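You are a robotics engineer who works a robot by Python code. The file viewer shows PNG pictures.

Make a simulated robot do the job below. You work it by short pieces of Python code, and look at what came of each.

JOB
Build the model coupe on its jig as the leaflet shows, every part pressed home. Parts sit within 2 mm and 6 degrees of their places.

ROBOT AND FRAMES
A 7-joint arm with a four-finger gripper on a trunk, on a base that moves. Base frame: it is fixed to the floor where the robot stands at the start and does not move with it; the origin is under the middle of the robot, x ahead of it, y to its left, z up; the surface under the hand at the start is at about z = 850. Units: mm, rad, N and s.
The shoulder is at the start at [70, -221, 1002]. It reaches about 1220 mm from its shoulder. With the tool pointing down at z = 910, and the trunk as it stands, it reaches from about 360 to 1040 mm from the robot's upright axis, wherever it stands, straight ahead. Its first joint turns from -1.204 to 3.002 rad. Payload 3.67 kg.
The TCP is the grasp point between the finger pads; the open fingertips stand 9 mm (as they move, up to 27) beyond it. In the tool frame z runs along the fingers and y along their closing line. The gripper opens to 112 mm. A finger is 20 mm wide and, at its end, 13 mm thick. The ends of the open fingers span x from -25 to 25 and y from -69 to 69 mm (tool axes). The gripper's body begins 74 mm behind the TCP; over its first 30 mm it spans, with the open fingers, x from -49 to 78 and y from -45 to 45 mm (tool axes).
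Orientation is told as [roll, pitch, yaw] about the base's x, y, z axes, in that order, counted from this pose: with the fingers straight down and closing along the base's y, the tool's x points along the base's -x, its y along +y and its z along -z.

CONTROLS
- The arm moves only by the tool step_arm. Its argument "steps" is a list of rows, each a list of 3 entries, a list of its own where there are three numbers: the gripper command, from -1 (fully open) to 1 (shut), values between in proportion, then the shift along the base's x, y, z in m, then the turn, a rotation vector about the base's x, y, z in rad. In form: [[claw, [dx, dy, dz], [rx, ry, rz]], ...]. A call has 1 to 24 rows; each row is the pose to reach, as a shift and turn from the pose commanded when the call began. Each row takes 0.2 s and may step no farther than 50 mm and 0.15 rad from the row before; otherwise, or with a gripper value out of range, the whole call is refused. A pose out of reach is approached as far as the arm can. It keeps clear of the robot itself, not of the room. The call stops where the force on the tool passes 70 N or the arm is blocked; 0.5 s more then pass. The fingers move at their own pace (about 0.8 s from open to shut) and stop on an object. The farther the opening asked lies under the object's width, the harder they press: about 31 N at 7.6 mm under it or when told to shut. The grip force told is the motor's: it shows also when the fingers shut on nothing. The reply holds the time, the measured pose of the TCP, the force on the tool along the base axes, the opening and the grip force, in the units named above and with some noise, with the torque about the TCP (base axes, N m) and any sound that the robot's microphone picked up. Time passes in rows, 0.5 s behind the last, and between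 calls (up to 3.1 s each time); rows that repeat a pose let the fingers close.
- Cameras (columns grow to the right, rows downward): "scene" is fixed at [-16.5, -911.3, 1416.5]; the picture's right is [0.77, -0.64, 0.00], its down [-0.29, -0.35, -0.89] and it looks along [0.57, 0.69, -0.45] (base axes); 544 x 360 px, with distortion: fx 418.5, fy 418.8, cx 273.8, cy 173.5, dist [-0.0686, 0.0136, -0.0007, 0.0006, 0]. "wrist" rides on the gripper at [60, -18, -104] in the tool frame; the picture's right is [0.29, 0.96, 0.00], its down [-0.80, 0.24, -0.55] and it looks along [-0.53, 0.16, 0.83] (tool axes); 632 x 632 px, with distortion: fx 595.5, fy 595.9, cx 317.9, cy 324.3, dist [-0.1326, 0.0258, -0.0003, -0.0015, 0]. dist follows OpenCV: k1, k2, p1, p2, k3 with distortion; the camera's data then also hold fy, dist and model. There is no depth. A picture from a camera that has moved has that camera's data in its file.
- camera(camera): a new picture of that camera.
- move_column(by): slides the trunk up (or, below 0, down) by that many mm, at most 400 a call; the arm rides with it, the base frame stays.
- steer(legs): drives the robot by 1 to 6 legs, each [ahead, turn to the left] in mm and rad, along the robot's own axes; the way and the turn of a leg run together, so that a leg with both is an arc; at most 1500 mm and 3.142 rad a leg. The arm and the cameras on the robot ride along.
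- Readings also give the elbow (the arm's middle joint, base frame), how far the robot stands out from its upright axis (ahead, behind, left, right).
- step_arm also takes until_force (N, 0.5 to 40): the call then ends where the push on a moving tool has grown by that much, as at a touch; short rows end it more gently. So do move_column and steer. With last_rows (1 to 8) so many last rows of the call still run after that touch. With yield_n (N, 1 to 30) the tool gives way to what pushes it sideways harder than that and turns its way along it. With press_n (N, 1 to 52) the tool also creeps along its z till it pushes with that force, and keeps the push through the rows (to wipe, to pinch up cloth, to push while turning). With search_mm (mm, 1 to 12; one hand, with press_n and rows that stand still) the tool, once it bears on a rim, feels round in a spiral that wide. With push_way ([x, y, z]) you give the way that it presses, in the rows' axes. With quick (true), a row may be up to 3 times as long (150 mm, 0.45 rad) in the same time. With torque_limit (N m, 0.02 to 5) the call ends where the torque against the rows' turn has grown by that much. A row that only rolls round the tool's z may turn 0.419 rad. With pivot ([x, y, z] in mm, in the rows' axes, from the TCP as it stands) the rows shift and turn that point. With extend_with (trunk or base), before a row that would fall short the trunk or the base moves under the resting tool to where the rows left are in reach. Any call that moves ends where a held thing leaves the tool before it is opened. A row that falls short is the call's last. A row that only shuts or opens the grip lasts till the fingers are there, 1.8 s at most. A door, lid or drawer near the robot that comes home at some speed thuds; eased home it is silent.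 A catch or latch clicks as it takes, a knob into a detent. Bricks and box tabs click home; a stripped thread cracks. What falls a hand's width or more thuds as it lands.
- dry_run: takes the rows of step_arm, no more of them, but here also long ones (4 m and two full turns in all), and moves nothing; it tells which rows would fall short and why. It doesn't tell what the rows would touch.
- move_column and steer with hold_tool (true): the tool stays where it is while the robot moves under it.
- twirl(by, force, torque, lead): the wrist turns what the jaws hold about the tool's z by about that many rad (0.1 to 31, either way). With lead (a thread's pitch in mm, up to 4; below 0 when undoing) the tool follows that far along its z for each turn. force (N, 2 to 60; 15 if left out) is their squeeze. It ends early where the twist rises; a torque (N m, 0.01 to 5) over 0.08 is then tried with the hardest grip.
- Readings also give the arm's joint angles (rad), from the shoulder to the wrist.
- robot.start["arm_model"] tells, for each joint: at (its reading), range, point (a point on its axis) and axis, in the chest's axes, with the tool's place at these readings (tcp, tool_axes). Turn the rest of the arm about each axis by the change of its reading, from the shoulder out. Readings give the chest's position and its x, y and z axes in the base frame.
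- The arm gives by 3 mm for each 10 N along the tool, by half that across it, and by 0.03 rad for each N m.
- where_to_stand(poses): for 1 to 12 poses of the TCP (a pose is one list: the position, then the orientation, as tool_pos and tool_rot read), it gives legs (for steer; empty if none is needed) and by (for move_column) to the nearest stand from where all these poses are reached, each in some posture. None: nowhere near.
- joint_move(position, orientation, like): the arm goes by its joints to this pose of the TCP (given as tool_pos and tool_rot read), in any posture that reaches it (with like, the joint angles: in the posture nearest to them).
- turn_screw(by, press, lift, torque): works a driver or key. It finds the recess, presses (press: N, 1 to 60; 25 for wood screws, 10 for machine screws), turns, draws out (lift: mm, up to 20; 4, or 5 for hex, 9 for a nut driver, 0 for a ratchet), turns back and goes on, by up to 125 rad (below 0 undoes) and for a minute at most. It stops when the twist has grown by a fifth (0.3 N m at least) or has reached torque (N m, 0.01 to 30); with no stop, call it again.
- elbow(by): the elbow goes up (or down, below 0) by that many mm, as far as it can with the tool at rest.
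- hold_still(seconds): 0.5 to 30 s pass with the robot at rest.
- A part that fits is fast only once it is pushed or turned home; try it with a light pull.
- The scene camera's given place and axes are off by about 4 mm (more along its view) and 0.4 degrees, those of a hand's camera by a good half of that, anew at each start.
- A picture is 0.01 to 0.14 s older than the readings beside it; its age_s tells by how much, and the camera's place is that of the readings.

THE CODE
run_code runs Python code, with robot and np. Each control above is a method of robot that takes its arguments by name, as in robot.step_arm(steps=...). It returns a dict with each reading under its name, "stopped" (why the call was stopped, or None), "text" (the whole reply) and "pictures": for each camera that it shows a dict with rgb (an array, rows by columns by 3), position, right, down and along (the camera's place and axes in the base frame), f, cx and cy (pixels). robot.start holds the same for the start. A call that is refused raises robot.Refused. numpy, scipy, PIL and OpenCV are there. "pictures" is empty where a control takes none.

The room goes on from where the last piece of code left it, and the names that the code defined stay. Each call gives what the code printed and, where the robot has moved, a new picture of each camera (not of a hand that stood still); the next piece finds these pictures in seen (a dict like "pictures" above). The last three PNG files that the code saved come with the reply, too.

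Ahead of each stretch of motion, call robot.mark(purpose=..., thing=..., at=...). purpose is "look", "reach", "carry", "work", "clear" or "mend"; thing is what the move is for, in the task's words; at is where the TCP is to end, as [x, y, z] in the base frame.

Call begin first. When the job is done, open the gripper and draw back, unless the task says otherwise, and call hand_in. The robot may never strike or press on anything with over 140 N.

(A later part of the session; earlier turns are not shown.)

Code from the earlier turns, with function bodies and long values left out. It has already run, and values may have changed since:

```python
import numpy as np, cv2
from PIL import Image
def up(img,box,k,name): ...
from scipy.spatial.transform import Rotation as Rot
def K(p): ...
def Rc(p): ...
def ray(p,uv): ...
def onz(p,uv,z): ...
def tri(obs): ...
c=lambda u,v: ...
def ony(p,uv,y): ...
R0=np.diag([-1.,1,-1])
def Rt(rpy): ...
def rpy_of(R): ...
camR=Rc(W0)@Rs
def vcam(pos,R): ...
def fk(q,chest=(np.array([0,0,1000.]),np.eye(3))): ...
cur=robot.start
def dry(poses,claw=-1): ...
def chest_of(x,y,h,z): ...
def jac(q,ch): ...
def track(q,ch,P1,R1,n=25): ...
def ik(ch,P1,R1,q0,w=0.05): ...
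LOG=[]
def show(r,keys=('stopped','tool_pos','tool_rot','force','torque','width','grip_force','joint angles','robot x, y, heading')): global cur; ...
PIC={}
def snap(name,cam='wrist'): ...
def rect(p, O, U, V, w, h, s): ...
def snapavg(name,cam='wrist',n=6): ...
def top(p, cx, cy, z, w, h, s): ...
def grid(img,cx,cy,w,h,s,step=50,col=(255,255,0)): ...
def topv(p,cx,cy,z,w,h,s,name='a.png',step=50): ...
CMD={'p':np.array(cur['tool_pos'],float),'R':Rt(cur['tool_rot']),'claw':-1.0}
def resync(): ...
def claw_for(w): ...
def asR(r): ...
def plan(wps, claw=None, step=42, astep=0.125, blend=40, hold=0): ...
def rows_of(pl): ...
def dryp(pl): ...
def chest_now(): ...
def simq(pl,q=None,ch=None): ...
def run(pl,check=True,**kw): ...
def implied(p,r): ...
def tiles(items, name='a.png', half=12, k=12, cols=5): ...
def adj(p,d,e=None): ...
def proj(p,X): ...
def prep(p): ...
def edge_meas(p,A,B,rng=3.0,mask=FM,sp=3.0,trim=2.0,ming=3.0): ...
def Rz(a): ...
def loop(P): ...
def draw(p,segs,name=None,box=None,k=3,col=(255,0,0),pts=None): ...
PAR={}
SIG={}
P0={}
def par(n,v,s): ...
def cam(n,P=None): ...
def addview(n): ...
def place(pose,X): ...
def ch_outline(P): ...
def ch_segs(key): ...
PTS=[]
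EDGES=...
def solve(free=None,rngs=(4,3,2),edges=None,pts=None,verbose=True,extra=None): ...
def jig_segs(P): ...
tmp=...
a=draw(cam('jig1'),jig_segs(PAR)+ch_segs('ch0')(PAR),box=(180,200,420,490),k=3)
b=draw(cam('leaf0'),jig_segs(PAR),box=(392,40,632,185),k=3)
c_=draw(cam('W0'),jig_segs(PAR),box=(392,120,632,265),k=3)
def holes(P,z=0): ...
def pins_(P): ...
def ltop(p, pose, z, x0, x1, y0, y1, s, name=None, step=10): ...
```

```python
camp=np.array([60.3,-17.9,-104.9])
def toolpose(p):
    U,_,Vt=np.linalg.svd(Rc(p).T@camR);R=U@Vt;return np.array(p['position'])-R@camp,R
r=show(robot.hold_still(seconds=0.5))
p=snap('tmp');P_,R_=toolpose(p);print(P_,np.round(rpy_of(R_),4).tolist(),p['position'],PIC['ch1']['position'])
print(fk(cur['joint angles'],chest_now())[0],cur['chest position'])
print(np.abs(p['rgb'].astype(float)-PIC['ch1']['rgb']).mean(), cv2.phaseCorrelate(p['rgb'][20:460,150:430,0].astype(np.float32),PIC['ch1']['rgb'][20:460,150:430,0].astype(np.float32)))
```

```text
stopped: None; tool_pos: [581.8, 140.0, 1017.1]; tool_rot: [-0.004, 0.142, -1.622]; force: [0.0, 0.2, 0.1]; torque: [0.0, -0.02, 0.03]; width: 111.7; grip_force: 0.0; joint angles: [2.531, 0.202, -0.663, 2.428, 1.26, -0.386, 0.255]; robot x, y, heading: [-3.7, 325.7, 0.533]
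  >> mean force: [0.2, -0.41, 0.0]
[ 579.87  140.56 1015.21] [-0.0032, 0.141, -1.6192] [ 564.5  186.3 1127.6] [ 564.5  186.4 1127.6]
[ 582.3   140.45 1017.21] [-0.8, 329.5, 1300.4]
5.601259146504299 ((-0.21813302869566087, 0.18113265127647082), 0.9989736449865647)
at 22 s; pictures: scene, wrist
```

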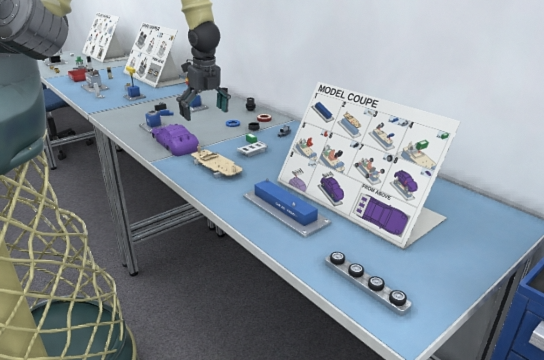

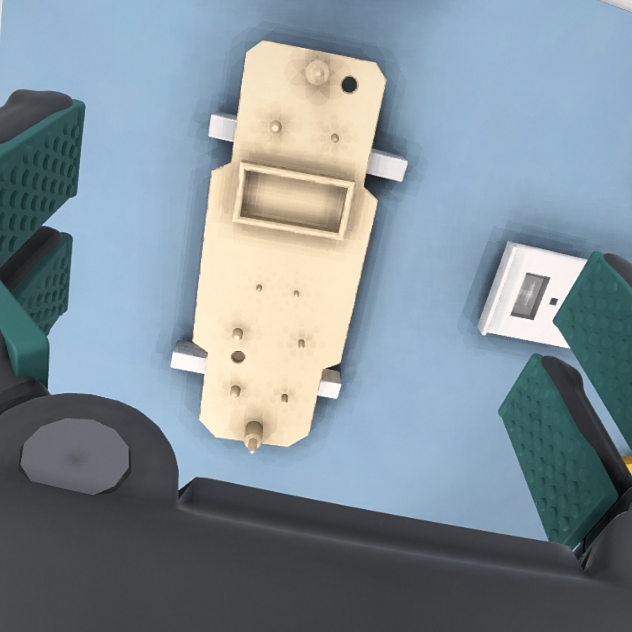

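```python
OFF={'p':np.zeros(3),'R':np.eye(3)}
def look(name,n=3,quiet=False):
    ps_=[robot.camera(camera='wrist')['pictures']['wrist'] for _ in range(n)]
    p=dict(ps_[-1]);p['rgb']=np.mean([q['rgb'].astype(np.float32) for q in ps_],0).round().astype(np.uint8)
    PIC[name]=p;addview(name)
    P_,R_=toolpose(p);OFF['p']=P_-CMD['p'];OFF['R']=R_@CMD['R'].T
    p['reading']=(np.array(cur['tool_pos']),np.array(cur['tool_rot']),cur['width'])
    if not quiet: print(name,'cam-implied tool',P_,np.round(rpy_of(R_),4).tolist(),'- cmd',OFF['p'],np.round(Rot.from_matrix(OFF['R']).as_rotvec()*1000,1),'- reading',P_-cur['tool_pos'])
    return p
def aim(p,r): return (np.array(p,float)-OFF['p'],OFF['R'].T@asR(r))
look('tmp',1)
robot.mark(purpose='reach',thing='chassis',at=[579,87,877])
run(plan([aim([579.2,86.7,908],[0,0,PAR['ch0'][3]])],claw=claw_for(94),step=35))
p=look('ch2')
_=draw(cam('ch2'),ch_segs('ch0')(PAR),'a.png',k=2)
```

```text
tmp cam-implied tool [ 579.87  140.56 1015.21] [-0.0032, 0.141, -1.6192] - cmd [-4.13  0.56  0.21] [1.2 3.1 1.3] - reading [-1.93  0.56 -1.89]
stopped: None; tool_pos: [582.4, 86.9, 909.2]; tool_rot: [0.002, 0.0, -1.521]; force: [0.2, -0.1, 0.5]; torque: [-0.04, -0.02, -0.01]; width: 93.9; grip_force: 0.1; joint angles: [2.292, 0.339, -0.607, 2.354, 1.901, -0.267, -0.503]; robot x, y, heading: [-3.7, 325.7, 0.533]
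  >> joints allow a turn about the tool's z of: [4.538, -2.793]
  err vs cmd [-0.93  0.76  1.41] [ 1.3  1.1 -4.4] mrad
ch2 cam-implied tool [582.13  86.58 907.26] [0.0025, -0.0003, -1.5195] - cmd [-1.2   0.44 -0.53] [ 1.1  0.6 -2.9] - reading [-0.27 -0.32 -1.94]
at 24 s; pictures: scene, wrist, a.png
```

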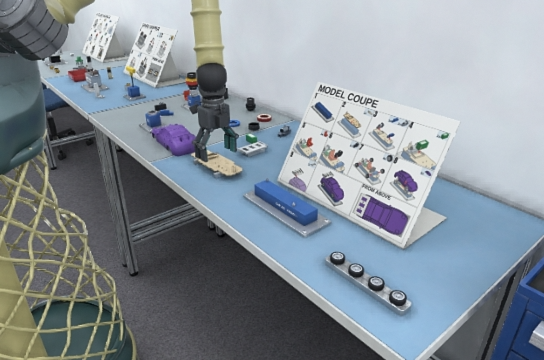

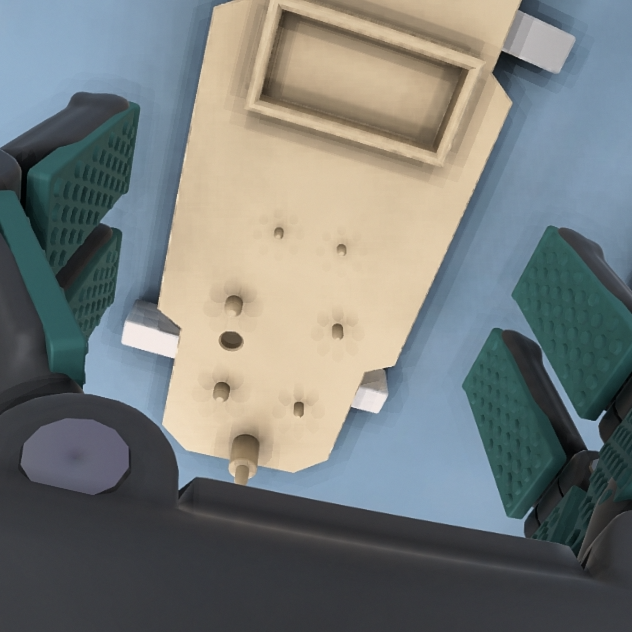

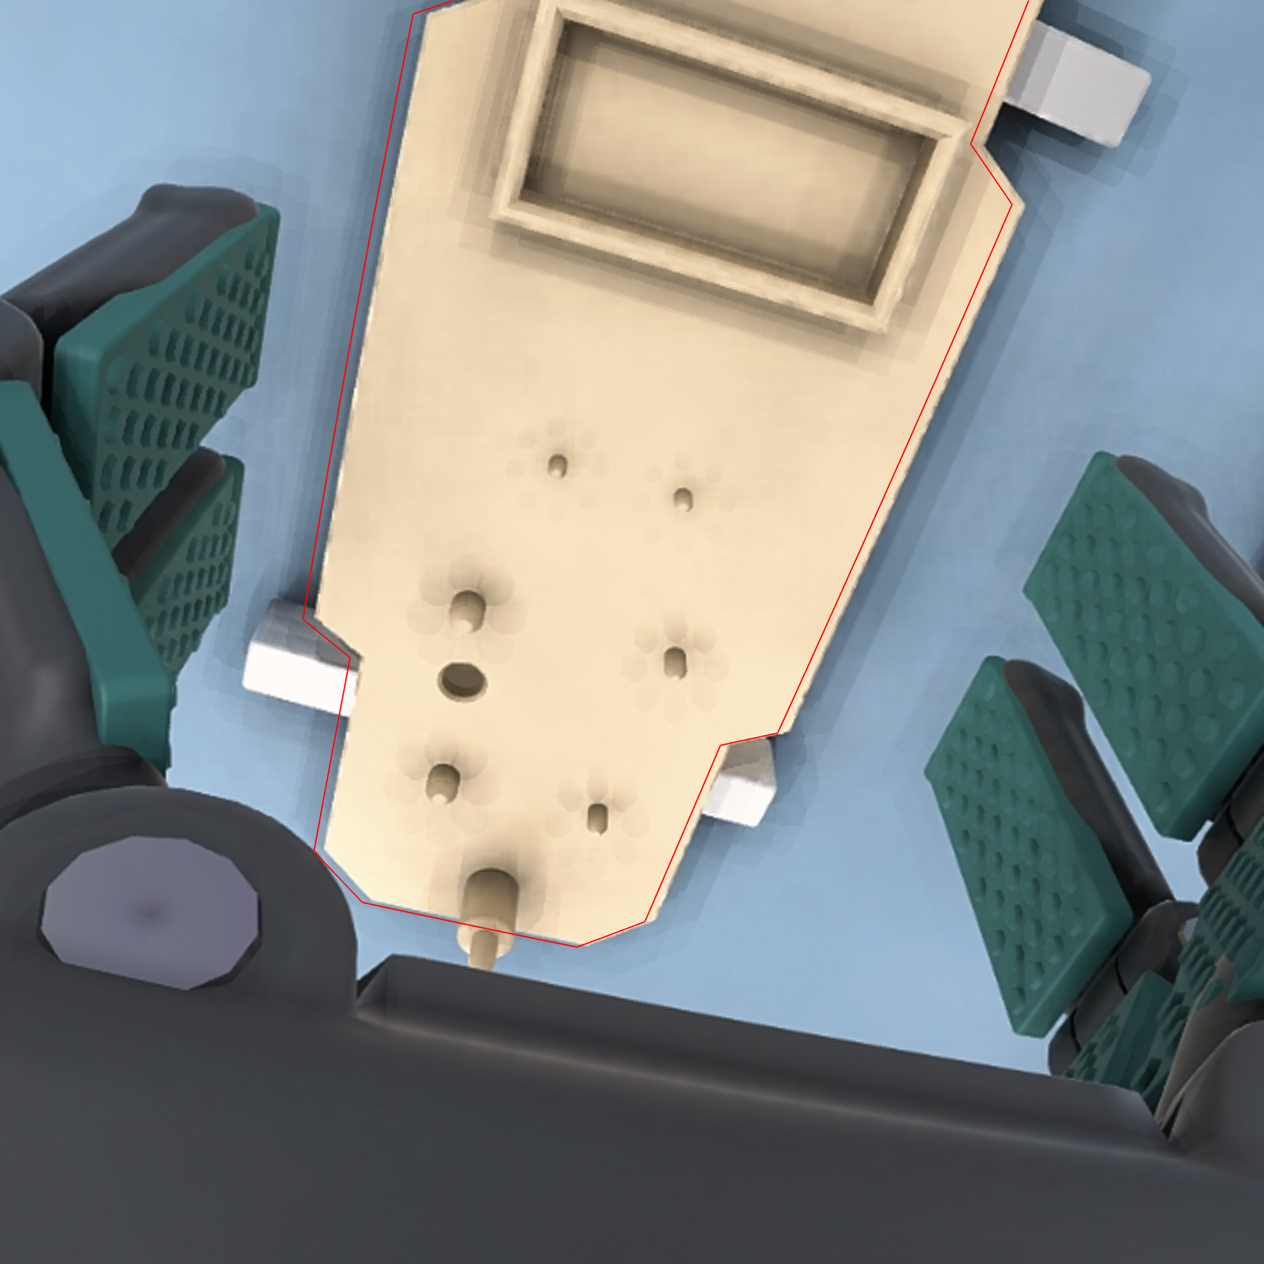

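```python
for n,r in [('W0',robot.start),('leaf0',LOG[0]),('leaf1',LOG[1]),('over1',LOG[2]),('over2',LOG[3]),('jig1',LOG[4]),('ch1',LOG[5])]:
    PIC[n]['reading']=(np.array(r['tool_pos']),np.array(r['tool_rot']),r['width'])
PIC['ch1']['reading']=(np.array([581.75,140.05,1017.15]),np.array([-0.003,0.142,-1.622]),111.7)
MODE={'pos':1.0,'rot':1.0}
def basecam(n):
    p=prep(PIC[n]);key=(MODE['pos'],MODE['rot'])
    if p.get('_k')!=key:
        Pc,Rc_=toolpose(p);Pr,Rr=p['reading'][0],Rt(p['reading'][1])
        R=Rot.from_rotvec(Rot.from_matrix(Rr@Rc_.T).as_rotvec()*MODE['rot']).as_matrix()@Rc_
        q=vcam(Pc+(Pr-Pc)*MODE['pos'],R);p['_b']={k:q[k] for k in ('position','right','down','along')};p['_k']=key;p['_tool']=(Pc+(Pr-Pc)*MODE['pos'],R)
    q=dict(p);q.update(p['_b']);return q
def cam(n,P=None):
    P=P or PAR;return adj(basecam(n),P['mount'],P.get('e_'+n))
EDGES.append(('ch2',ch_segs('ch0'),[2,3,4,5,6,7,8,9,10,11]))
solve(free=['e_ch2'],rngs=(9,4),edges=EDGES[-1:],pts=[],verbose=False)
for mp,mr in [(0,0),(1,0),(1,1)]:
    MODE.update(pos=mp,rot=mr);print('MODE',mp,mr)
    for n in ('W0','leaf0','leaf1','jig1','ch1','ch2'):
        solve(free=['e_'+n],rngs=(8,4),edges=[e for e in EDGES if e[0]==n],pts=[q for q in PTS if q[0]==n],verbose=False)
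    solve(rngs=(3,2),verbose=False)
    print({k:np.round(PAR[k],2).tolist() for k in PAR if k.startswith('e_') or k in('mount','jig','ch0')})
    print('chi2',sum(((PAR[k]-P0[k])/SIG[k])@((PAR[k]-P0[k])/SIG[k]) for k in PAR if k.startswith('e_') or k=='mount'))
```

```text
MODE 0 0
{'mount': [-1.68, -0.39, -3.28, -1.24, 1.47, 0.73], 'jig': [580.58, -233.49, 886.05, -1.57], 'ch0': [579.42, 87.24, 863.43, -1.52], 'e_W0': [-0.02, -0.06, -0.15, -0.69, -0.06, -0.09], 'e_leaf0': [-0.08, 0.04, 0.13, 0.46, 0.4, 0.22], 'e_leaf1': [0.05, 0.1, -0.01, 0.68, -0.34, -0.28], 'e_jig1': [0.12, -0.44, -0.12, -1.22, -0.03, -0.38], 'e_ch1': [0.56, 0.31, 0.12, 0.66, -1.13, -0.18], 'e_tmp': [0.0, 0.0, 0.0, 0.0, -0.0, 0.0], 'e_ch2': [-0.75, 0.01, -0.09, -0.03, 1.33, 0.8]}
chi2 23.464650583764012
MODE 1 0
{'mount': [-1.99, -0.3, -2.73, -2.71, 2.69, 0.41], 'jig': [580.79, -234.32, 885.56, -1.57], 'ch0': [579.9, 86.94, 865.0, -1.52], 'e_W0': [0.07, -0.07, -0.22, -0.75, -0.45, -0.17], 'e_leaf0': [-0.03, 0.15, 0.14, 1.01, 0.14, -0.08], 'e_leaf1': [-0.08, 0.02, -0.03, 0.22, 0.33, 0.16], 'e_jig1': [0.11, -0.56, -0.24, -1.65, -0.16, -0.34], 'e_ch1': [0.16, 0.05, -0.01, 0.3, -0.33, -0.03], 'e_tmp': [0.0, 0.0, 0.0, -0.0, 0.0, -0.0], 'e_ch2': [-0.38, 0.39, 0.25, 0.58, 0.76, 0.51]}
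chi2 19.772305233916228
MODE 1 1
{'mount': [-1.9, -0.96, -3.3, -2.71, 2.13, 1.02], 'jig': [580.16, -233.84, 885.04, -1.57], 'ch0': [579.78, 87.9, 864.95, -1.52], 'e_W0': [0.1, -0.03, -0.17, -0.65, -0.4, -0.42], 'e_leaf0': [0.16, 0.14, 0.06, 0.83, -0.8, -0.78], 'e_leaf1': [-0.31, -0.08, 0.02, -0.2, 1.67, 0.77], 'e_jig1': [0.13, -0.44, -0.25, -1.0, -0.72, 0.09], 'e_ch1': [0.11, 0.02, -0.03, 0.28, -0.46, 0.56], 'e_tmp': [0.0, 0.0, -0.0, -0.0, 0.0, -0.0], 'e_ch2': [-0.33, 0.32, 0.24, 0.43, 0.94, -0.11]}
chi2 22.814584634769695
at 24 s; pictures: none, as the robot has not moved
```

```python
MODE.update(pos=1,rot=0.5)
def addview(n): par('e_'+n,np.zeros(6),[.5,.5,.5,1.2,1.2,1.2])
for k in list(PAR):
    if k.startswith('e_'): SIG[k][:]=[.5,.5,.5,1.2,1.2,1.2]
del PAR['e_tmp']
solve(rngs=(3,2),verbose=False)
def tool_of(n,P=None):
    P=P or PAR;return toolpose(adj(basecam(n),np.zeros(6),P['e_'+n]))
def anchor(n):
    P_,R_=tool_of(n);OFF['p']=P_-CMD['p'];OFF['R']=R_@CMD['R'].T;print('anchor',n,P_,np.round(rpy_of(R_),4).tolist(),'off',OFF['p'])
anchor('ch2');print(PAR['ch0'].tolist(),PAR['mount'],PAR['jig'].tolist())
g=PAR['ch0']
run(plan([aim([g[0],g[1],g[2]+12.5],[0,0,g[3]])],step=16))
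p=look('ch3')
_=draw(cam('ch3'),ch_segs('ch0')(PAR),'a.png',k=2)
```

```text
anchor ch2 [582.09  86.23 909.26] [0.0015, -0.0008, -1.5205] off [-1.23  0.08  1.47]
[580.2262923899331, 87.13094438213957, 864.9193880295201, -1.5182043422837883] [-1.61 -0.39 -2.5  -2.82  2.55  0.47] [580.767686461592, -233.88337359600496, 885.4165829768186, -1.5686788258305038]
stopped: None; tool_pos: [580.0, 84.3, 877.9]; tool_rot: [0.002, 0.001, -1.519]; force: [-0.2, -0.4, -0.1]; torque: [-0.02, -0.02, 0.02]; width: 93.9; grip_force: 0.0; joint angles: [2.18, 0.311, -0.593, 2.33, 1.995, -0.353, -0.557]; robot x, y, heading: [-3.7, 325.7, 0.532]
  >> joints allow a turn about the tool's z of: [4.538, -2.967]
  err vs cmd [-1.46 -2.75  1.95] [ 1.6 -0.4 -4.8] mrad
ch3 cam-implied tool [579.33  84.89 877.22] [0.0025, 0.0004, -1.5177] - cmd [-2.13 -2.16  1.27] [ 1.  -0.9 -3.5] - reading [-0.67  0.59 -0.68]
at 25 s; pictures: scene, wrist, a.png
```

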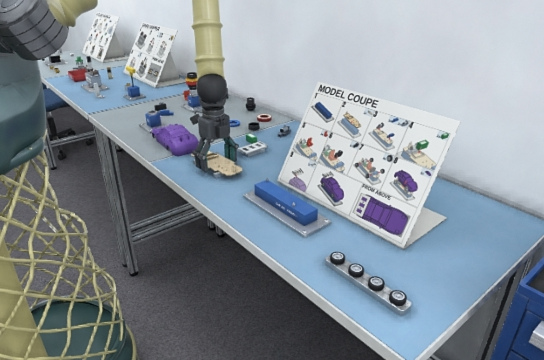

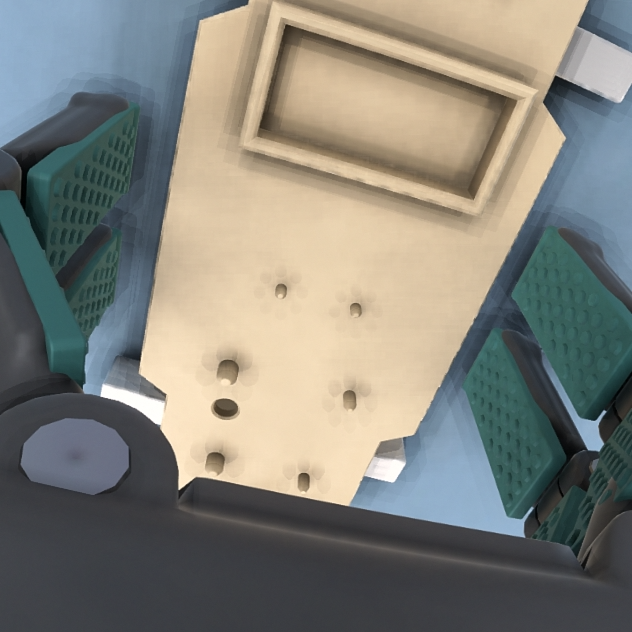

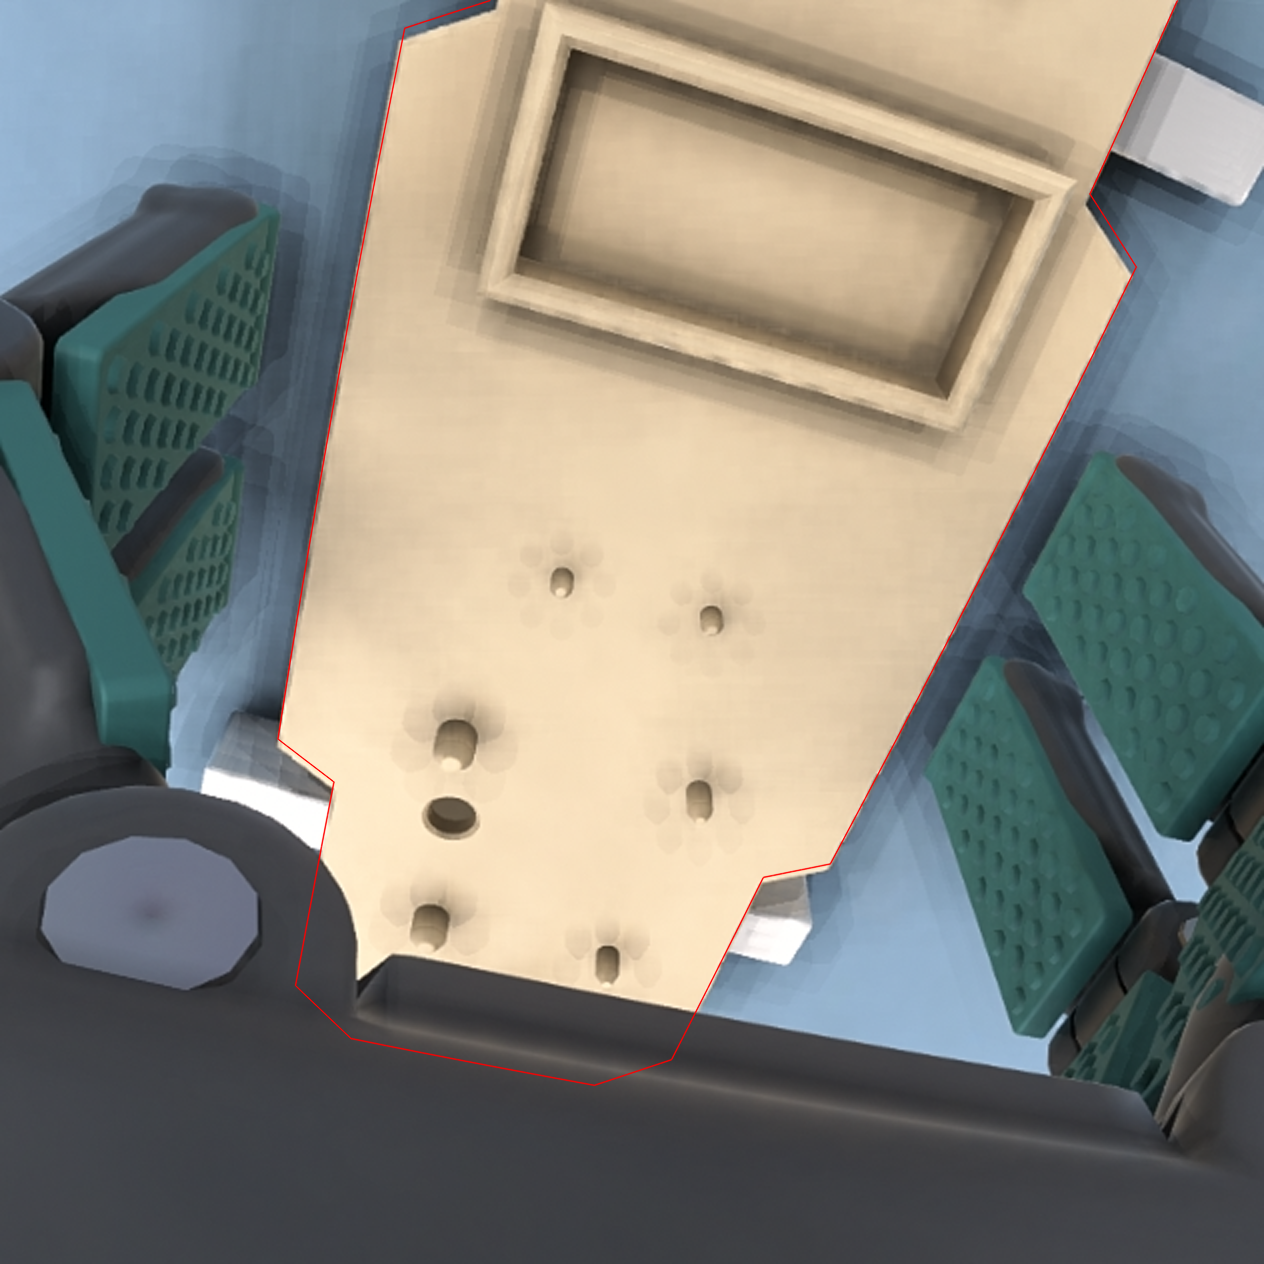

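```python
par('tray',[-36,13.3,25.6,5.5,2.5],[3,2,2,3,1])
def tray_local(P):
    x,a,b,h,w=P['tray']
    return loop(np.array([[x+a,b,h],[x+a,-b,h],[x-a,-b,h],[x-a,b,h]]))+loop(np.array([[x+a-w,b-w,h],[x+a-w,-b+w,h],[x-a+w,-b+w,h],[x-a+w,b-w,h]]))
def ch_local(P): return loop(ch_outline(P))+tray_local(P)
def ch_segs(key): return lambda P: place(P[key],np.array(ch_local(P)))
EDGES[4:]=[('ch1',ch_segs('ch0'),list(range(16))),('jig1',ch_segs('ch0'),[5,6,7,8,9]),('ch2',ch_segs('ch0'),[2,3,4,5,6,7,8,9,10,11]),('ch3',ch_segs('ch0'),[1,2,3,4,5,9,10,11,12])]
PTS+=[('ch2',lambda P:place(P['ch0'],holes(P))[1],np.array([231.0,340.8]),0.5),('ch3',lambda P:place(P['ch0'],holes(P))[1],np.array([225.7,408.8]),0.5)]
keep={k:SIG[k].copy() for k in SIG}
for n in ('ch1','ch2','ch3'): SIG['e_'+n][:3]=20
for n in ('ch1','ch2','ch3'):
    solve(free=['e_'+n],rngs=(8,4,2),edges=[e for e in EDGES if e[0]==n],pts=[q for q in PTS if q[0]==n],verbose=False)
    P_,R_=tool_of(n);print(n,'true-reading',P_-PIC[n]['reading'][0],'true-cam',P_-toolpose(PIC[n])[0],np.round(rpy_of(R_),4).tolist(),PIC[n]['reading'][1].tolist(),np.round(rpy_of(toolpose(PIC[n])[1]),4).tolist())
SIG.update(keep)
a=draw(cam('ch3'),ch_segs('ch0')(PAR),box=(190,0,600,240),k=3);b=draw(cam('ch2'),ch_segs('ch0')(PAR),box=(190,0,600,200),k=3)
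Image.fromarray(np.vstack([a,b])).save('a.png')
```

```text
ch1 true-reading [ 0.23 -0.14 -0.  ] true-cam [ 2.09 -0.75  1.94] [-0.003, 0.1413, -1.62] [-0.003, 0.142, -1.622] [-0.0031, 0.1411, -1.6189]
ch2 true-reading [-0.33 -0.68  0.06] true-cam [-0.06 -0.36  2.  ] [0.0019, -0.0006, -1.5206] [0.002, 0.0, -1.521] [0.0025, -0.0003, -1.5195]
ch3 true-reading [-0.04  1.06 -0.2 ] true-cam [0.63 0.48 0.48] [0.0025, 0.0003, -1.5206] [0.002, 0.001, -1.519] [0.0025, 0.0004, -1.5177]
at 25 s; pictures: a.png
```

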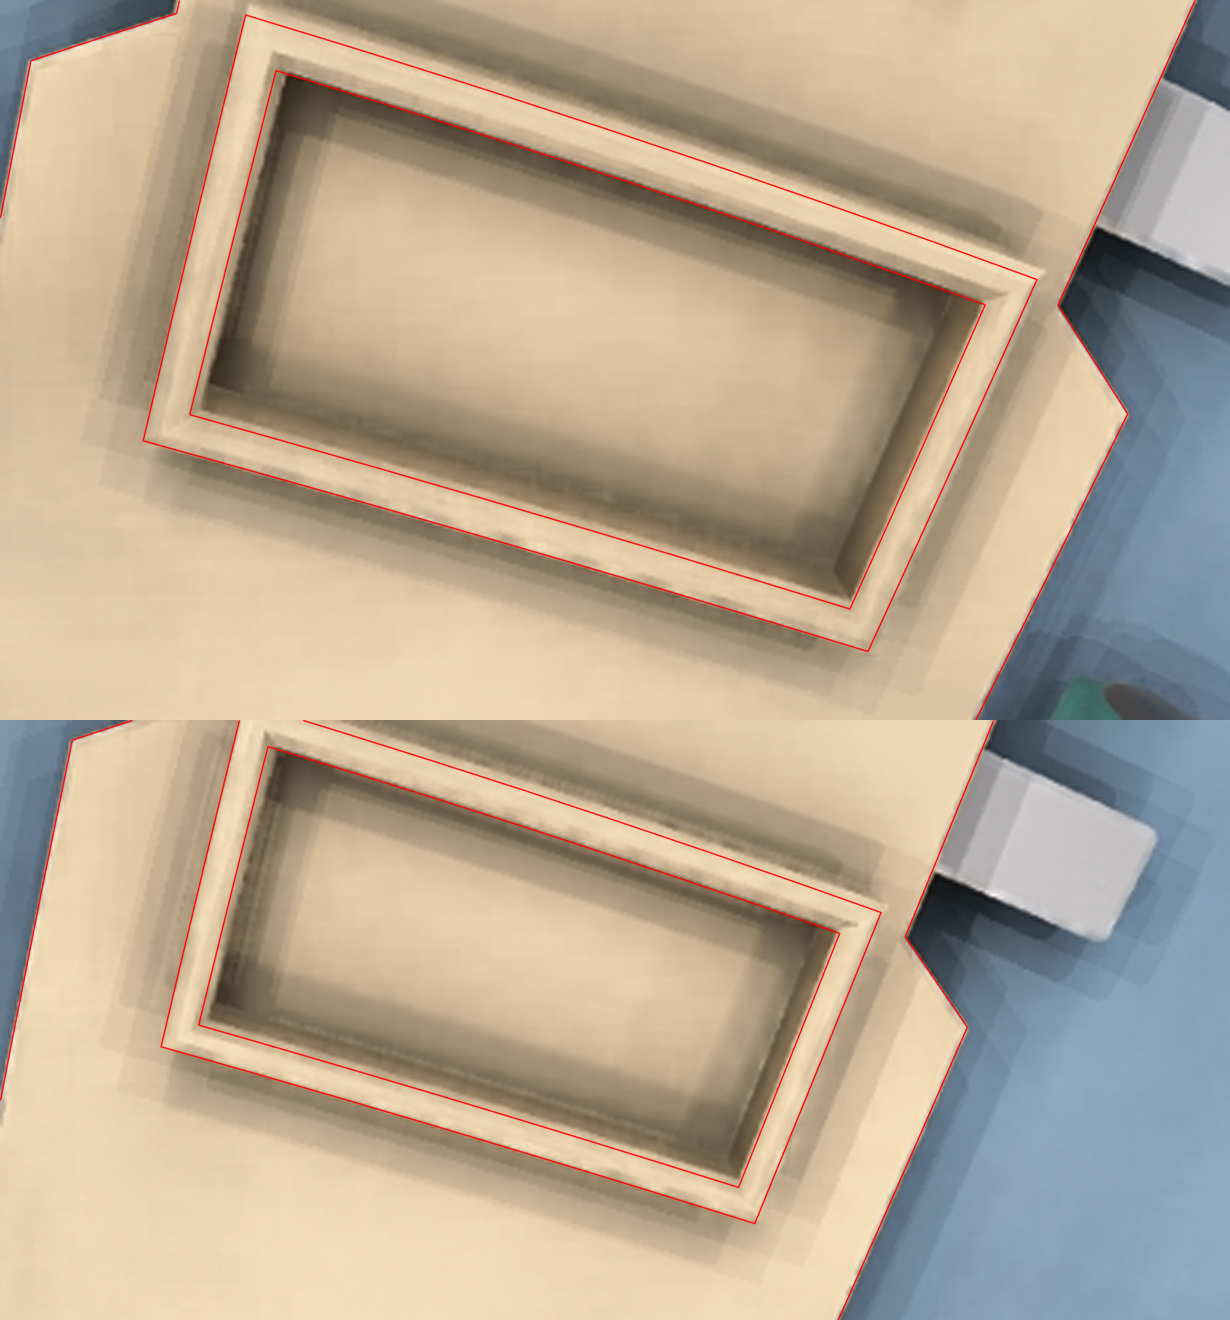

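```python
MODE.update(pos=0.7,rot=0.5)
for k in list(PAR):
    if k.startswith('e_'): SIG[k][:]=[.7,.7,.7,1.2,1.2,1.2]
EDGES[6]=('ch2',ch_segs('ch0'),[2,3,4,5,6,7,8,9,10,11,16,17,18,19]);EDGES[7]=('ch3',ch_segs('ch0'),[1,2,3,4,5,9,10,11,12,16,17,18,19])
solve(rngs=(4,2),verbose=False);print(PAR['ch0'].tolist(),PAR['mount'],PAR['jig'].tolist(),PAR['tray'],PAR['pinoff'])
def grip(w,n=1):
    c_=claw_for(w);r=robot.step_arm(steps=[[c_,[0,0,0],[0,0,0]]]*n);CMD['claw']=c_;return show(r)
grip(64)
p=look('ch4')
robot.mark(purpose='carry',thing='chassis',at=[581,-233,902])
```

```text
[580.6719225480039, 86.56627470063411, 864.9916111583162, -1.516867011591176] [-0.82 -0.16 -2.16 -1.53  3.03  0.92] [581.3493260695262, -233.56248489805273, 886.2486940358032, -1.5684902527266482] [-36.45  13.52  25.39   6.08   2.5 ] [-0.63 -0.19  0.    9.63]
stopped: None; tool_pos: [579.5, 86.0, 877.7]; tool_rot: [0.001, 0.0, -1.515]; force: [0.3, -0.2, 0.9]; torque: [0.0, 0.0, 0.0]; width: 75.7; grip_force: 31.2; joint angles: [2.18, 0.309, -0.593, 2.33, 1.995, -0.354, -0.559]; robot x, y, heading: [-3.7, 325.7, 0.533]
  >> mean force: [0.22, 0.19, 0.44] | joints allow a turn about the tool's z of: [4.538, -2.967]
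ch4 cam-implied tool [578.22  86.3  877.69] [0.0022, -0.0008, -1.5159] - cmd [-3.24 -0.75  1.74] [-0.2 -0.7 -1.6] - reading [-1.28  0.3  -0.01]
at 26 s; pictures: scene, wrist
```

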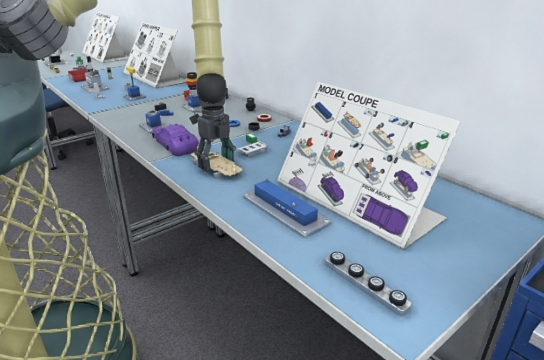

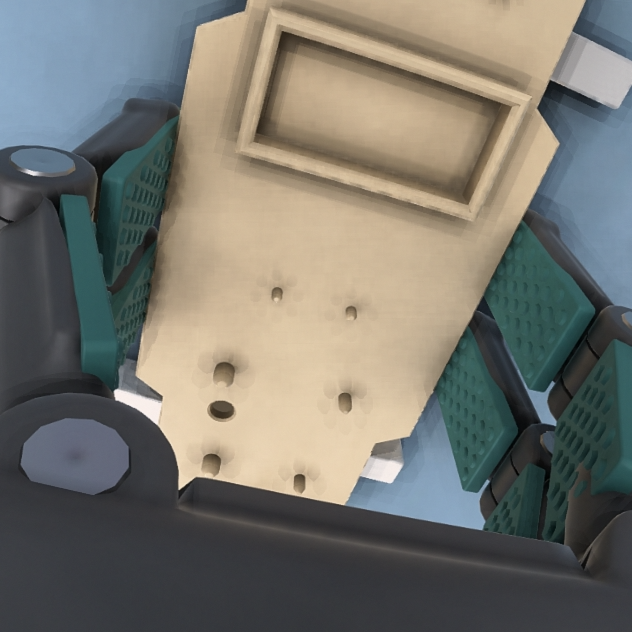

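```python
def T6(v): return np.array(v[:3]),Rot.from_euler('xyz',v[3:]).as_matrix()
def inhand(key,view,local):
    # part pose relative to the tool, axes of the 'upright' tool (x ahead of camera, z up)
    def f(P):
        Pt,Rt_=tool_of(view,P);t,R=T6(P[key]);X=np.array(local(P));return Pt+(t+X@R.T)@(Rt_@R0.T).T
    return f
par('h_ch',[0,0,-12.7,0,0,0],[5,5,5,.02,.02,.02])
M76=np.zeros((632,632),np.uint8)
cv2.fillPoly(M76,[np.array([(0,380),(130,398),(182,460),(190,472),(580,538),(632,538),(632,632),(0,632)],np.int32)],1)
BODY=M76.copy()
cv2.fillPoly(M76,[np.array([(0,90),(190,90),(160,320),(120,320),(110,400),(0,400)],np.int32),np.array([(515,200),(632,200),(632,632),(480,632),(425,395)],np.int32)],1)
E=[('ch4',inhand('h_ch','ch4',ch_local),[1,2,3,4,5,10,11,12,16,17,18,19],M76)]
Q=[('ch4',inhand('h_ch','ch4',lambda P:holes(P)[1]),np.array([221.2,410.6]),0.5)]
solve(free=['h_ch'],rngs=(10,5,2),edges=E,pts=Q);print(np.round(PAR['h_ch'],4).tolist())
_=draw(cam('ch4'),E[0][1](PAR),'a.png',k=2)
def chassis_target():
    o=PAR['pinoff'];return place(PAR['jig'],[o[0],o[1],4.0]),PAR['jig'][3]+o[2]
def tool_for(key,pos,Rpart):
    t,R=T6(PAR[key]);U=Rpart@R.T;return np.array(pos)-U@t,U@R0
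pos,yw=chassis_target();Pt,Rt_=tool_for('h_ch',pos,Rz(yw));print(Pt,np.round(rpy_of(Rt_),4).tolist())
anchor('ch4')
pl=plan([(CMD['p']+[0,0,62],CMD['R']),aim(Pt+[0,0,38],Rt_),aim(Pt+[0,0,16],Rt_)],step=36,blend=25,hold=2);print(len(pl),dryp(pl));print(simq(pl)[::3])
```

```text
edges [('ch4', 453, 0.11)]
pts 0.31
h_ch [-0.15, 0.47, -12.93, -0.01, 0.0, -0.0] +- [0.02, 0.02, 0.046, 0.001, 0.001, 0.0]
[-0.1484, 0.4735, -12.9314, -0.0068, 0.0004, -0.0017]
[ 580.6  -233.07  903.18] [0.0068, -0.0004, -1.5667]
anchor ch4 [579.11  86.09 877.7 ] [0.0016, -0.0004, -1.5154] off [-2.34 -0.96  1.75]
15 every row is in reach
[[ 2.23  0.32 -0.6   2.34  1.95 -0.31 -0.53]
 [ 2.48  0.49 -0.72  2.34  1.58 -0.13 -0.35]
 [ 2.44  0.54 -0.92  2.25  1.32 -0.29 -0.23]
 [ 2.39  0.61 -1.08  2.11  1.2  -0.45 -0.2 ]
 [ 2.36  0.7  -1.11  2.01  1.17 -0.48 -0.21]]
at 26 s; pictures: scene, wrist, a.png
```

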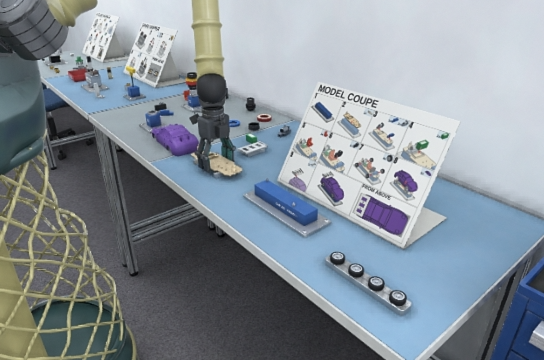

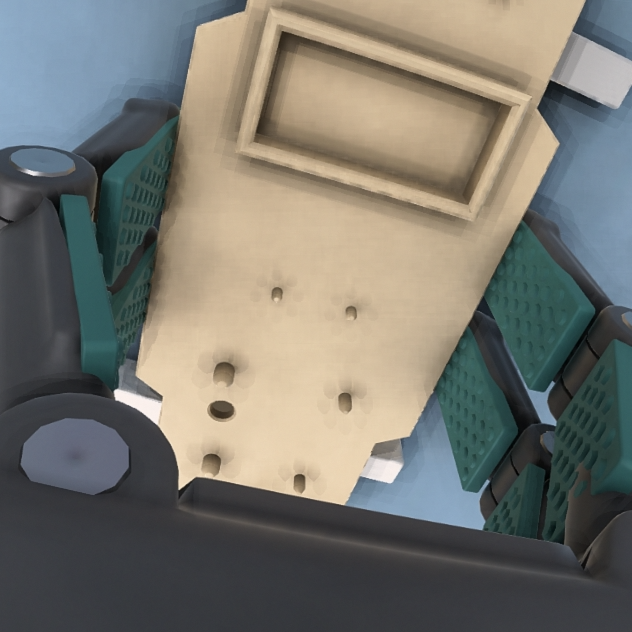

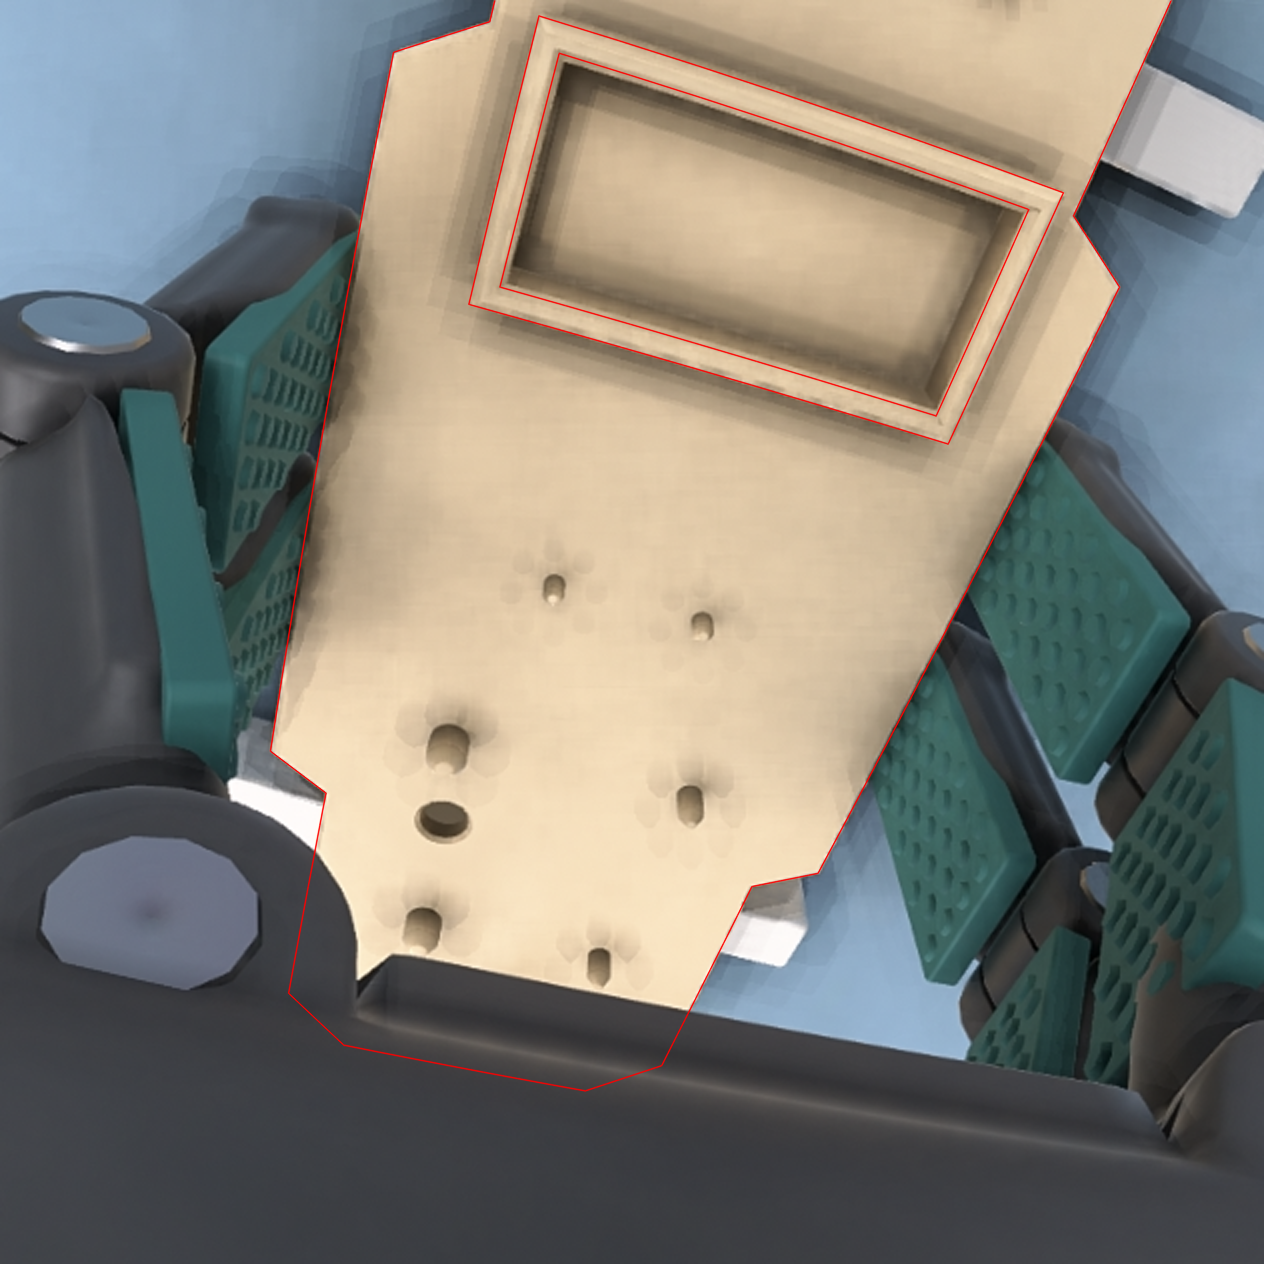

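```python
run(pl)
p=look('ch5')
E=[('ch5',inhand('h_ch','ch5',ch_local),[1,2,3,4,5,10,11,12,16,17,18,19],M76)]
solve(free=['h_ch'],rngs=(6,2),edges=E,pts=[]);print(np.round(PAR['h_ch'],4).tolist())
_=draw(cam('ch5'),jig_segs(PAR),'a.png',k=2,pts=list(pins_(PAR)))
```

```text
stopped: None; tool_pos: [580.3, -230.0, 919.5]; tool_rot: [0.005, -0.001, -1.566]; force: [0.7, 0.7, -0.1]; torque: [-0.04, -0.03, -0.04]; width: 75.7; grip_force: 31.0; joint angles: [2.353, 0.689, -1.108, 2.016, 1.189, -0.49, -0.218]; robot x, y, heading: [-3.7, 325.7, 0.533]
  >> mean force: [0.08, -0.07, -0.62] | joints allow a turn about the tool's z of: [3.316, -4.189]
  err vs cmd [-2.64  2.12  2.07] [-0.4  1.7 -0.5] mrad
ch5 cam-implied tool [ 582.36 -230.03  918.57] [0.0059, -0.001, -1.5668] - cmd [-0.58  2.09  1.13] [-0.4  0.8 -1.3] - reading [ 2.06 -0.03 -0.93]
edges [('ch5', 448, 0.13)]
h_ch [-0.14, 0.52, -13.04, -0.01, 0.0, -0.0] +- [0.021, 0.021, 0.048, 0.001, 0.001, 0.0]
[-0.1355, 0.5223, -13.041, -0.0057, 0.0016, -0.001]
at 30 s; pictures: scene, wrist, a.png
```

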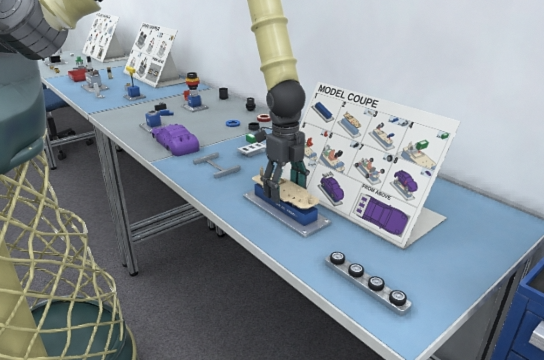

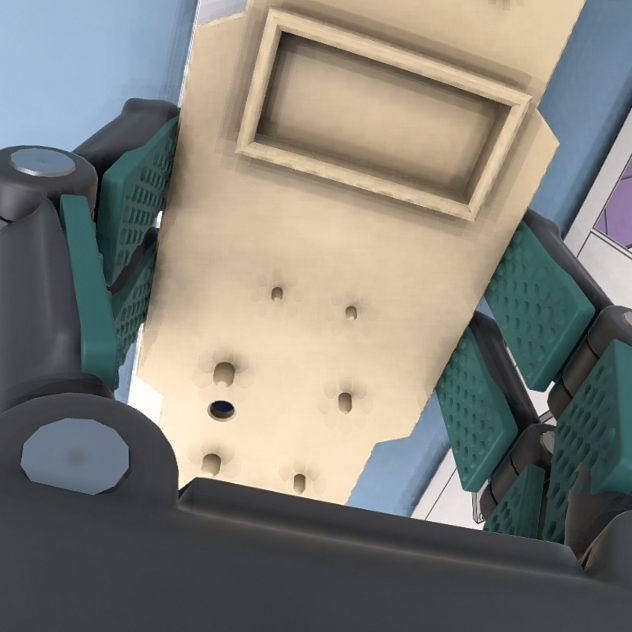

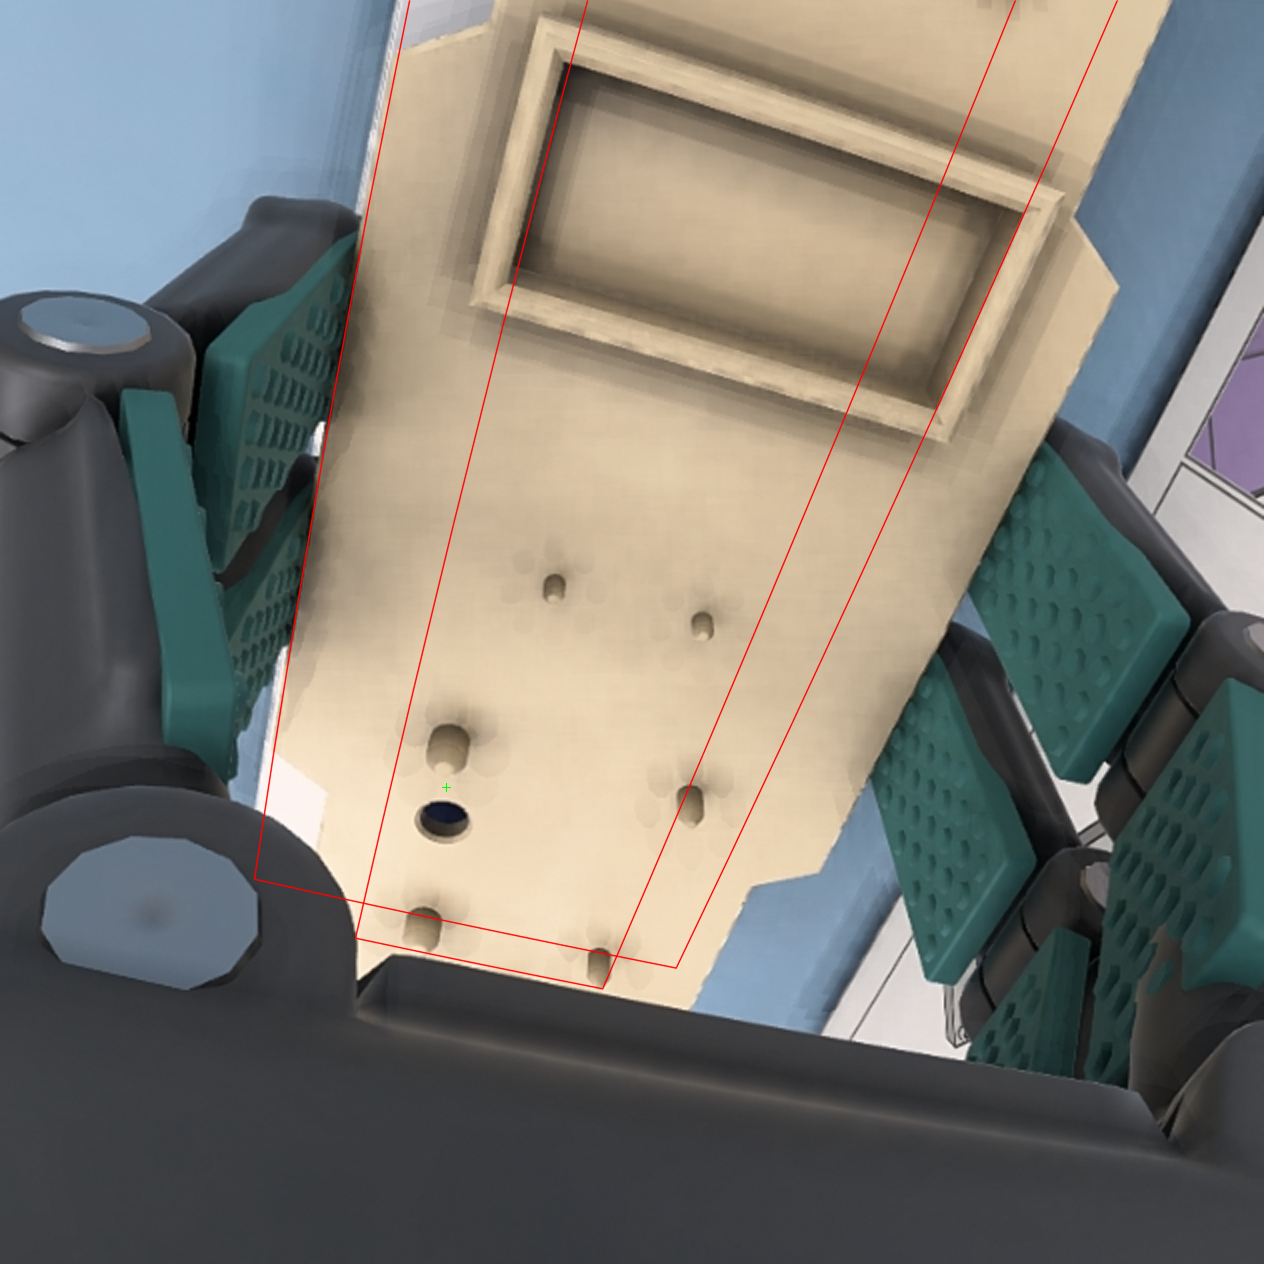

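```python
X,res=tri([(cam('ch5'),(592,232)),(cam('leaf1'),(444,141))]);print(X,res)
tiles([(n,PIC[n],proj(cam(n),X)[0]) for n in ('ch5','jig1','leaf0','leaf1')],half=20,k=9,cols=4)
```

```text
[ 671.89 -216.91  853.41] [array([ 7. , -1.1]), array([-0.3, -2. ])]
at 30 s; pictures: a.png
```

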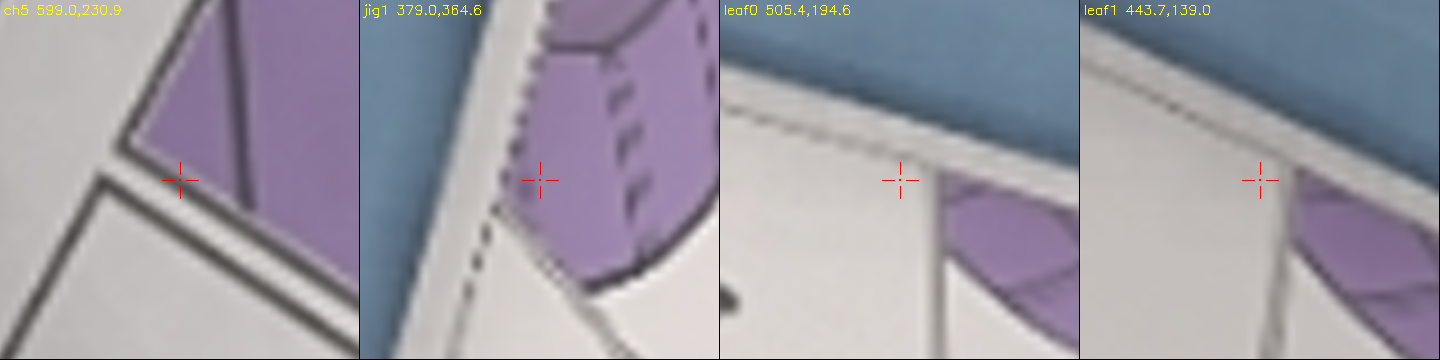

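```python
par('lf9',X,20)
for n,uv in [('ch5',(591.45,229.1)),('jig1',(374.2,367.4)),('leaf0',(509.6,193.2)),('leaf1',(447.25,137.45))]: PTS.append((n,lambda P:P['lf9'],np.array(uv),0.4))
m=np.ones((632,632),np.uint8);m[:85,170:215]=0;m[335:400,115:150]=0
PAR['e_ch5'][0]=1.2
EDGES.append(('ch5',jig_segs,[5],m));EDGES.append(E[0])
EX=[lambda P:[P['h_ch'][1]/0.2,P['h_ch'][5]/0.002]]
extra=lambda P:np.concatenate([f(P) for f in EX])
MODE.update(pos=0.6)
solve(rngs=(3,2),extra=extra)
anchor('ch5');print(PAR['e_ch5'])
pos,yw=chassis_target();Pt,Rt_=tool_for('h_ch',pos,Rz(yw));print('target',Pt,np.round(rpy_of(Rt_),4).tolist())
_=draw(cam('ch5'),jig_segs(PAR),'a.png',box=(100,0,260,420),k=3,pts=list(pins_(PAR)))
```

```text
edges [('W0', 160, 0.12), ('leaf0', 280, 0.09), ('leaf1', 292, 0.09), ('jig1', 365, 0.14), ('ch1', 342, 0.11), ('jig1', 82, 0.1), ('ch2', 543, 0.11), ('ch3', 587, 0.14), ('ch5', 59, 0.09), ('ch5', 448, 0.11)]
pts 0.18
mount [-1.13, -0.6, -2.61, -1.75, 2.65, 0.6] +- [0.305, 0.908, 1.258, 0.929, 0.928, 1.154]
jig [580.4263, -233.2907, 885.9088, -1.5691] +- [0.391, 0.506, 1.519, 0.001]
jigs [94.14, 21.94, 119.75, 44.78, -31.9, 98.49] +- [0.166, 0.059, 0.158, 0.083, 0.23, 0.17]
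ch0 [579.9086, 87.1532, 864.8506, -1.517] +- [0.384, 0.696, 1.508, 0.001]
chs [100.25, 23.96, -94.2, 29.88, -47.64, -42.6, 37.87, 43.35, 48.27, 90.3, 19.9] +- [0.199, 0.171, 0.247, 0.061, 0.128, 0.12, 0.078, 0.123, 0.131, 0.211, 0.134]
sA [543.97, -122.45, 854.82] +- [0.418, 0.618, 1.592]
sB [616.29, -122.24, 854.38] +- [0.401, 0.592, 1.6]
sC [544.56, -344.05, 854.85] +- [0.517, 0.549, 1.585]
sD [616.55, -344.05, 854.81] +- [0.496, 0.517, 1.589]
hole [-89.2679, 15.117, 48.5991, -13.8623] +- [0.187, 0.137, 0.136, 0.09]
pinoff [-0.6222, -0.1758, 0.0003, 9.6183] +- [0.191, 0.142, 0.002, 0.234]
tray [-36.5, 13.51, 25.38, 6.3, 2.5] +- [0.12, 0.038, 0.068, 0.18, 1.0]
h_ch [-0.66, 0.1, -12.98, -0.01, 0.0, -0.0] +- [0.606, 0.189, 1.434, 0.002, 0.001, 0.001]
lf9 [666.62, -215.36, 858.65] +- [0.428, 0.533, 1.547]
anchor ch5 [ 582.05 -230.27  919.12] [0.0063, -0.0011, -1.5656] off [-0.89  1.85  1.69]
[ 0.68  0.38  0.29  0.36 -1.1   0.27]
target [ 580.08 -233.31  902.89] [0.0052, -0.0019, -1.5678]
at 30 s; pictures: a.png
```

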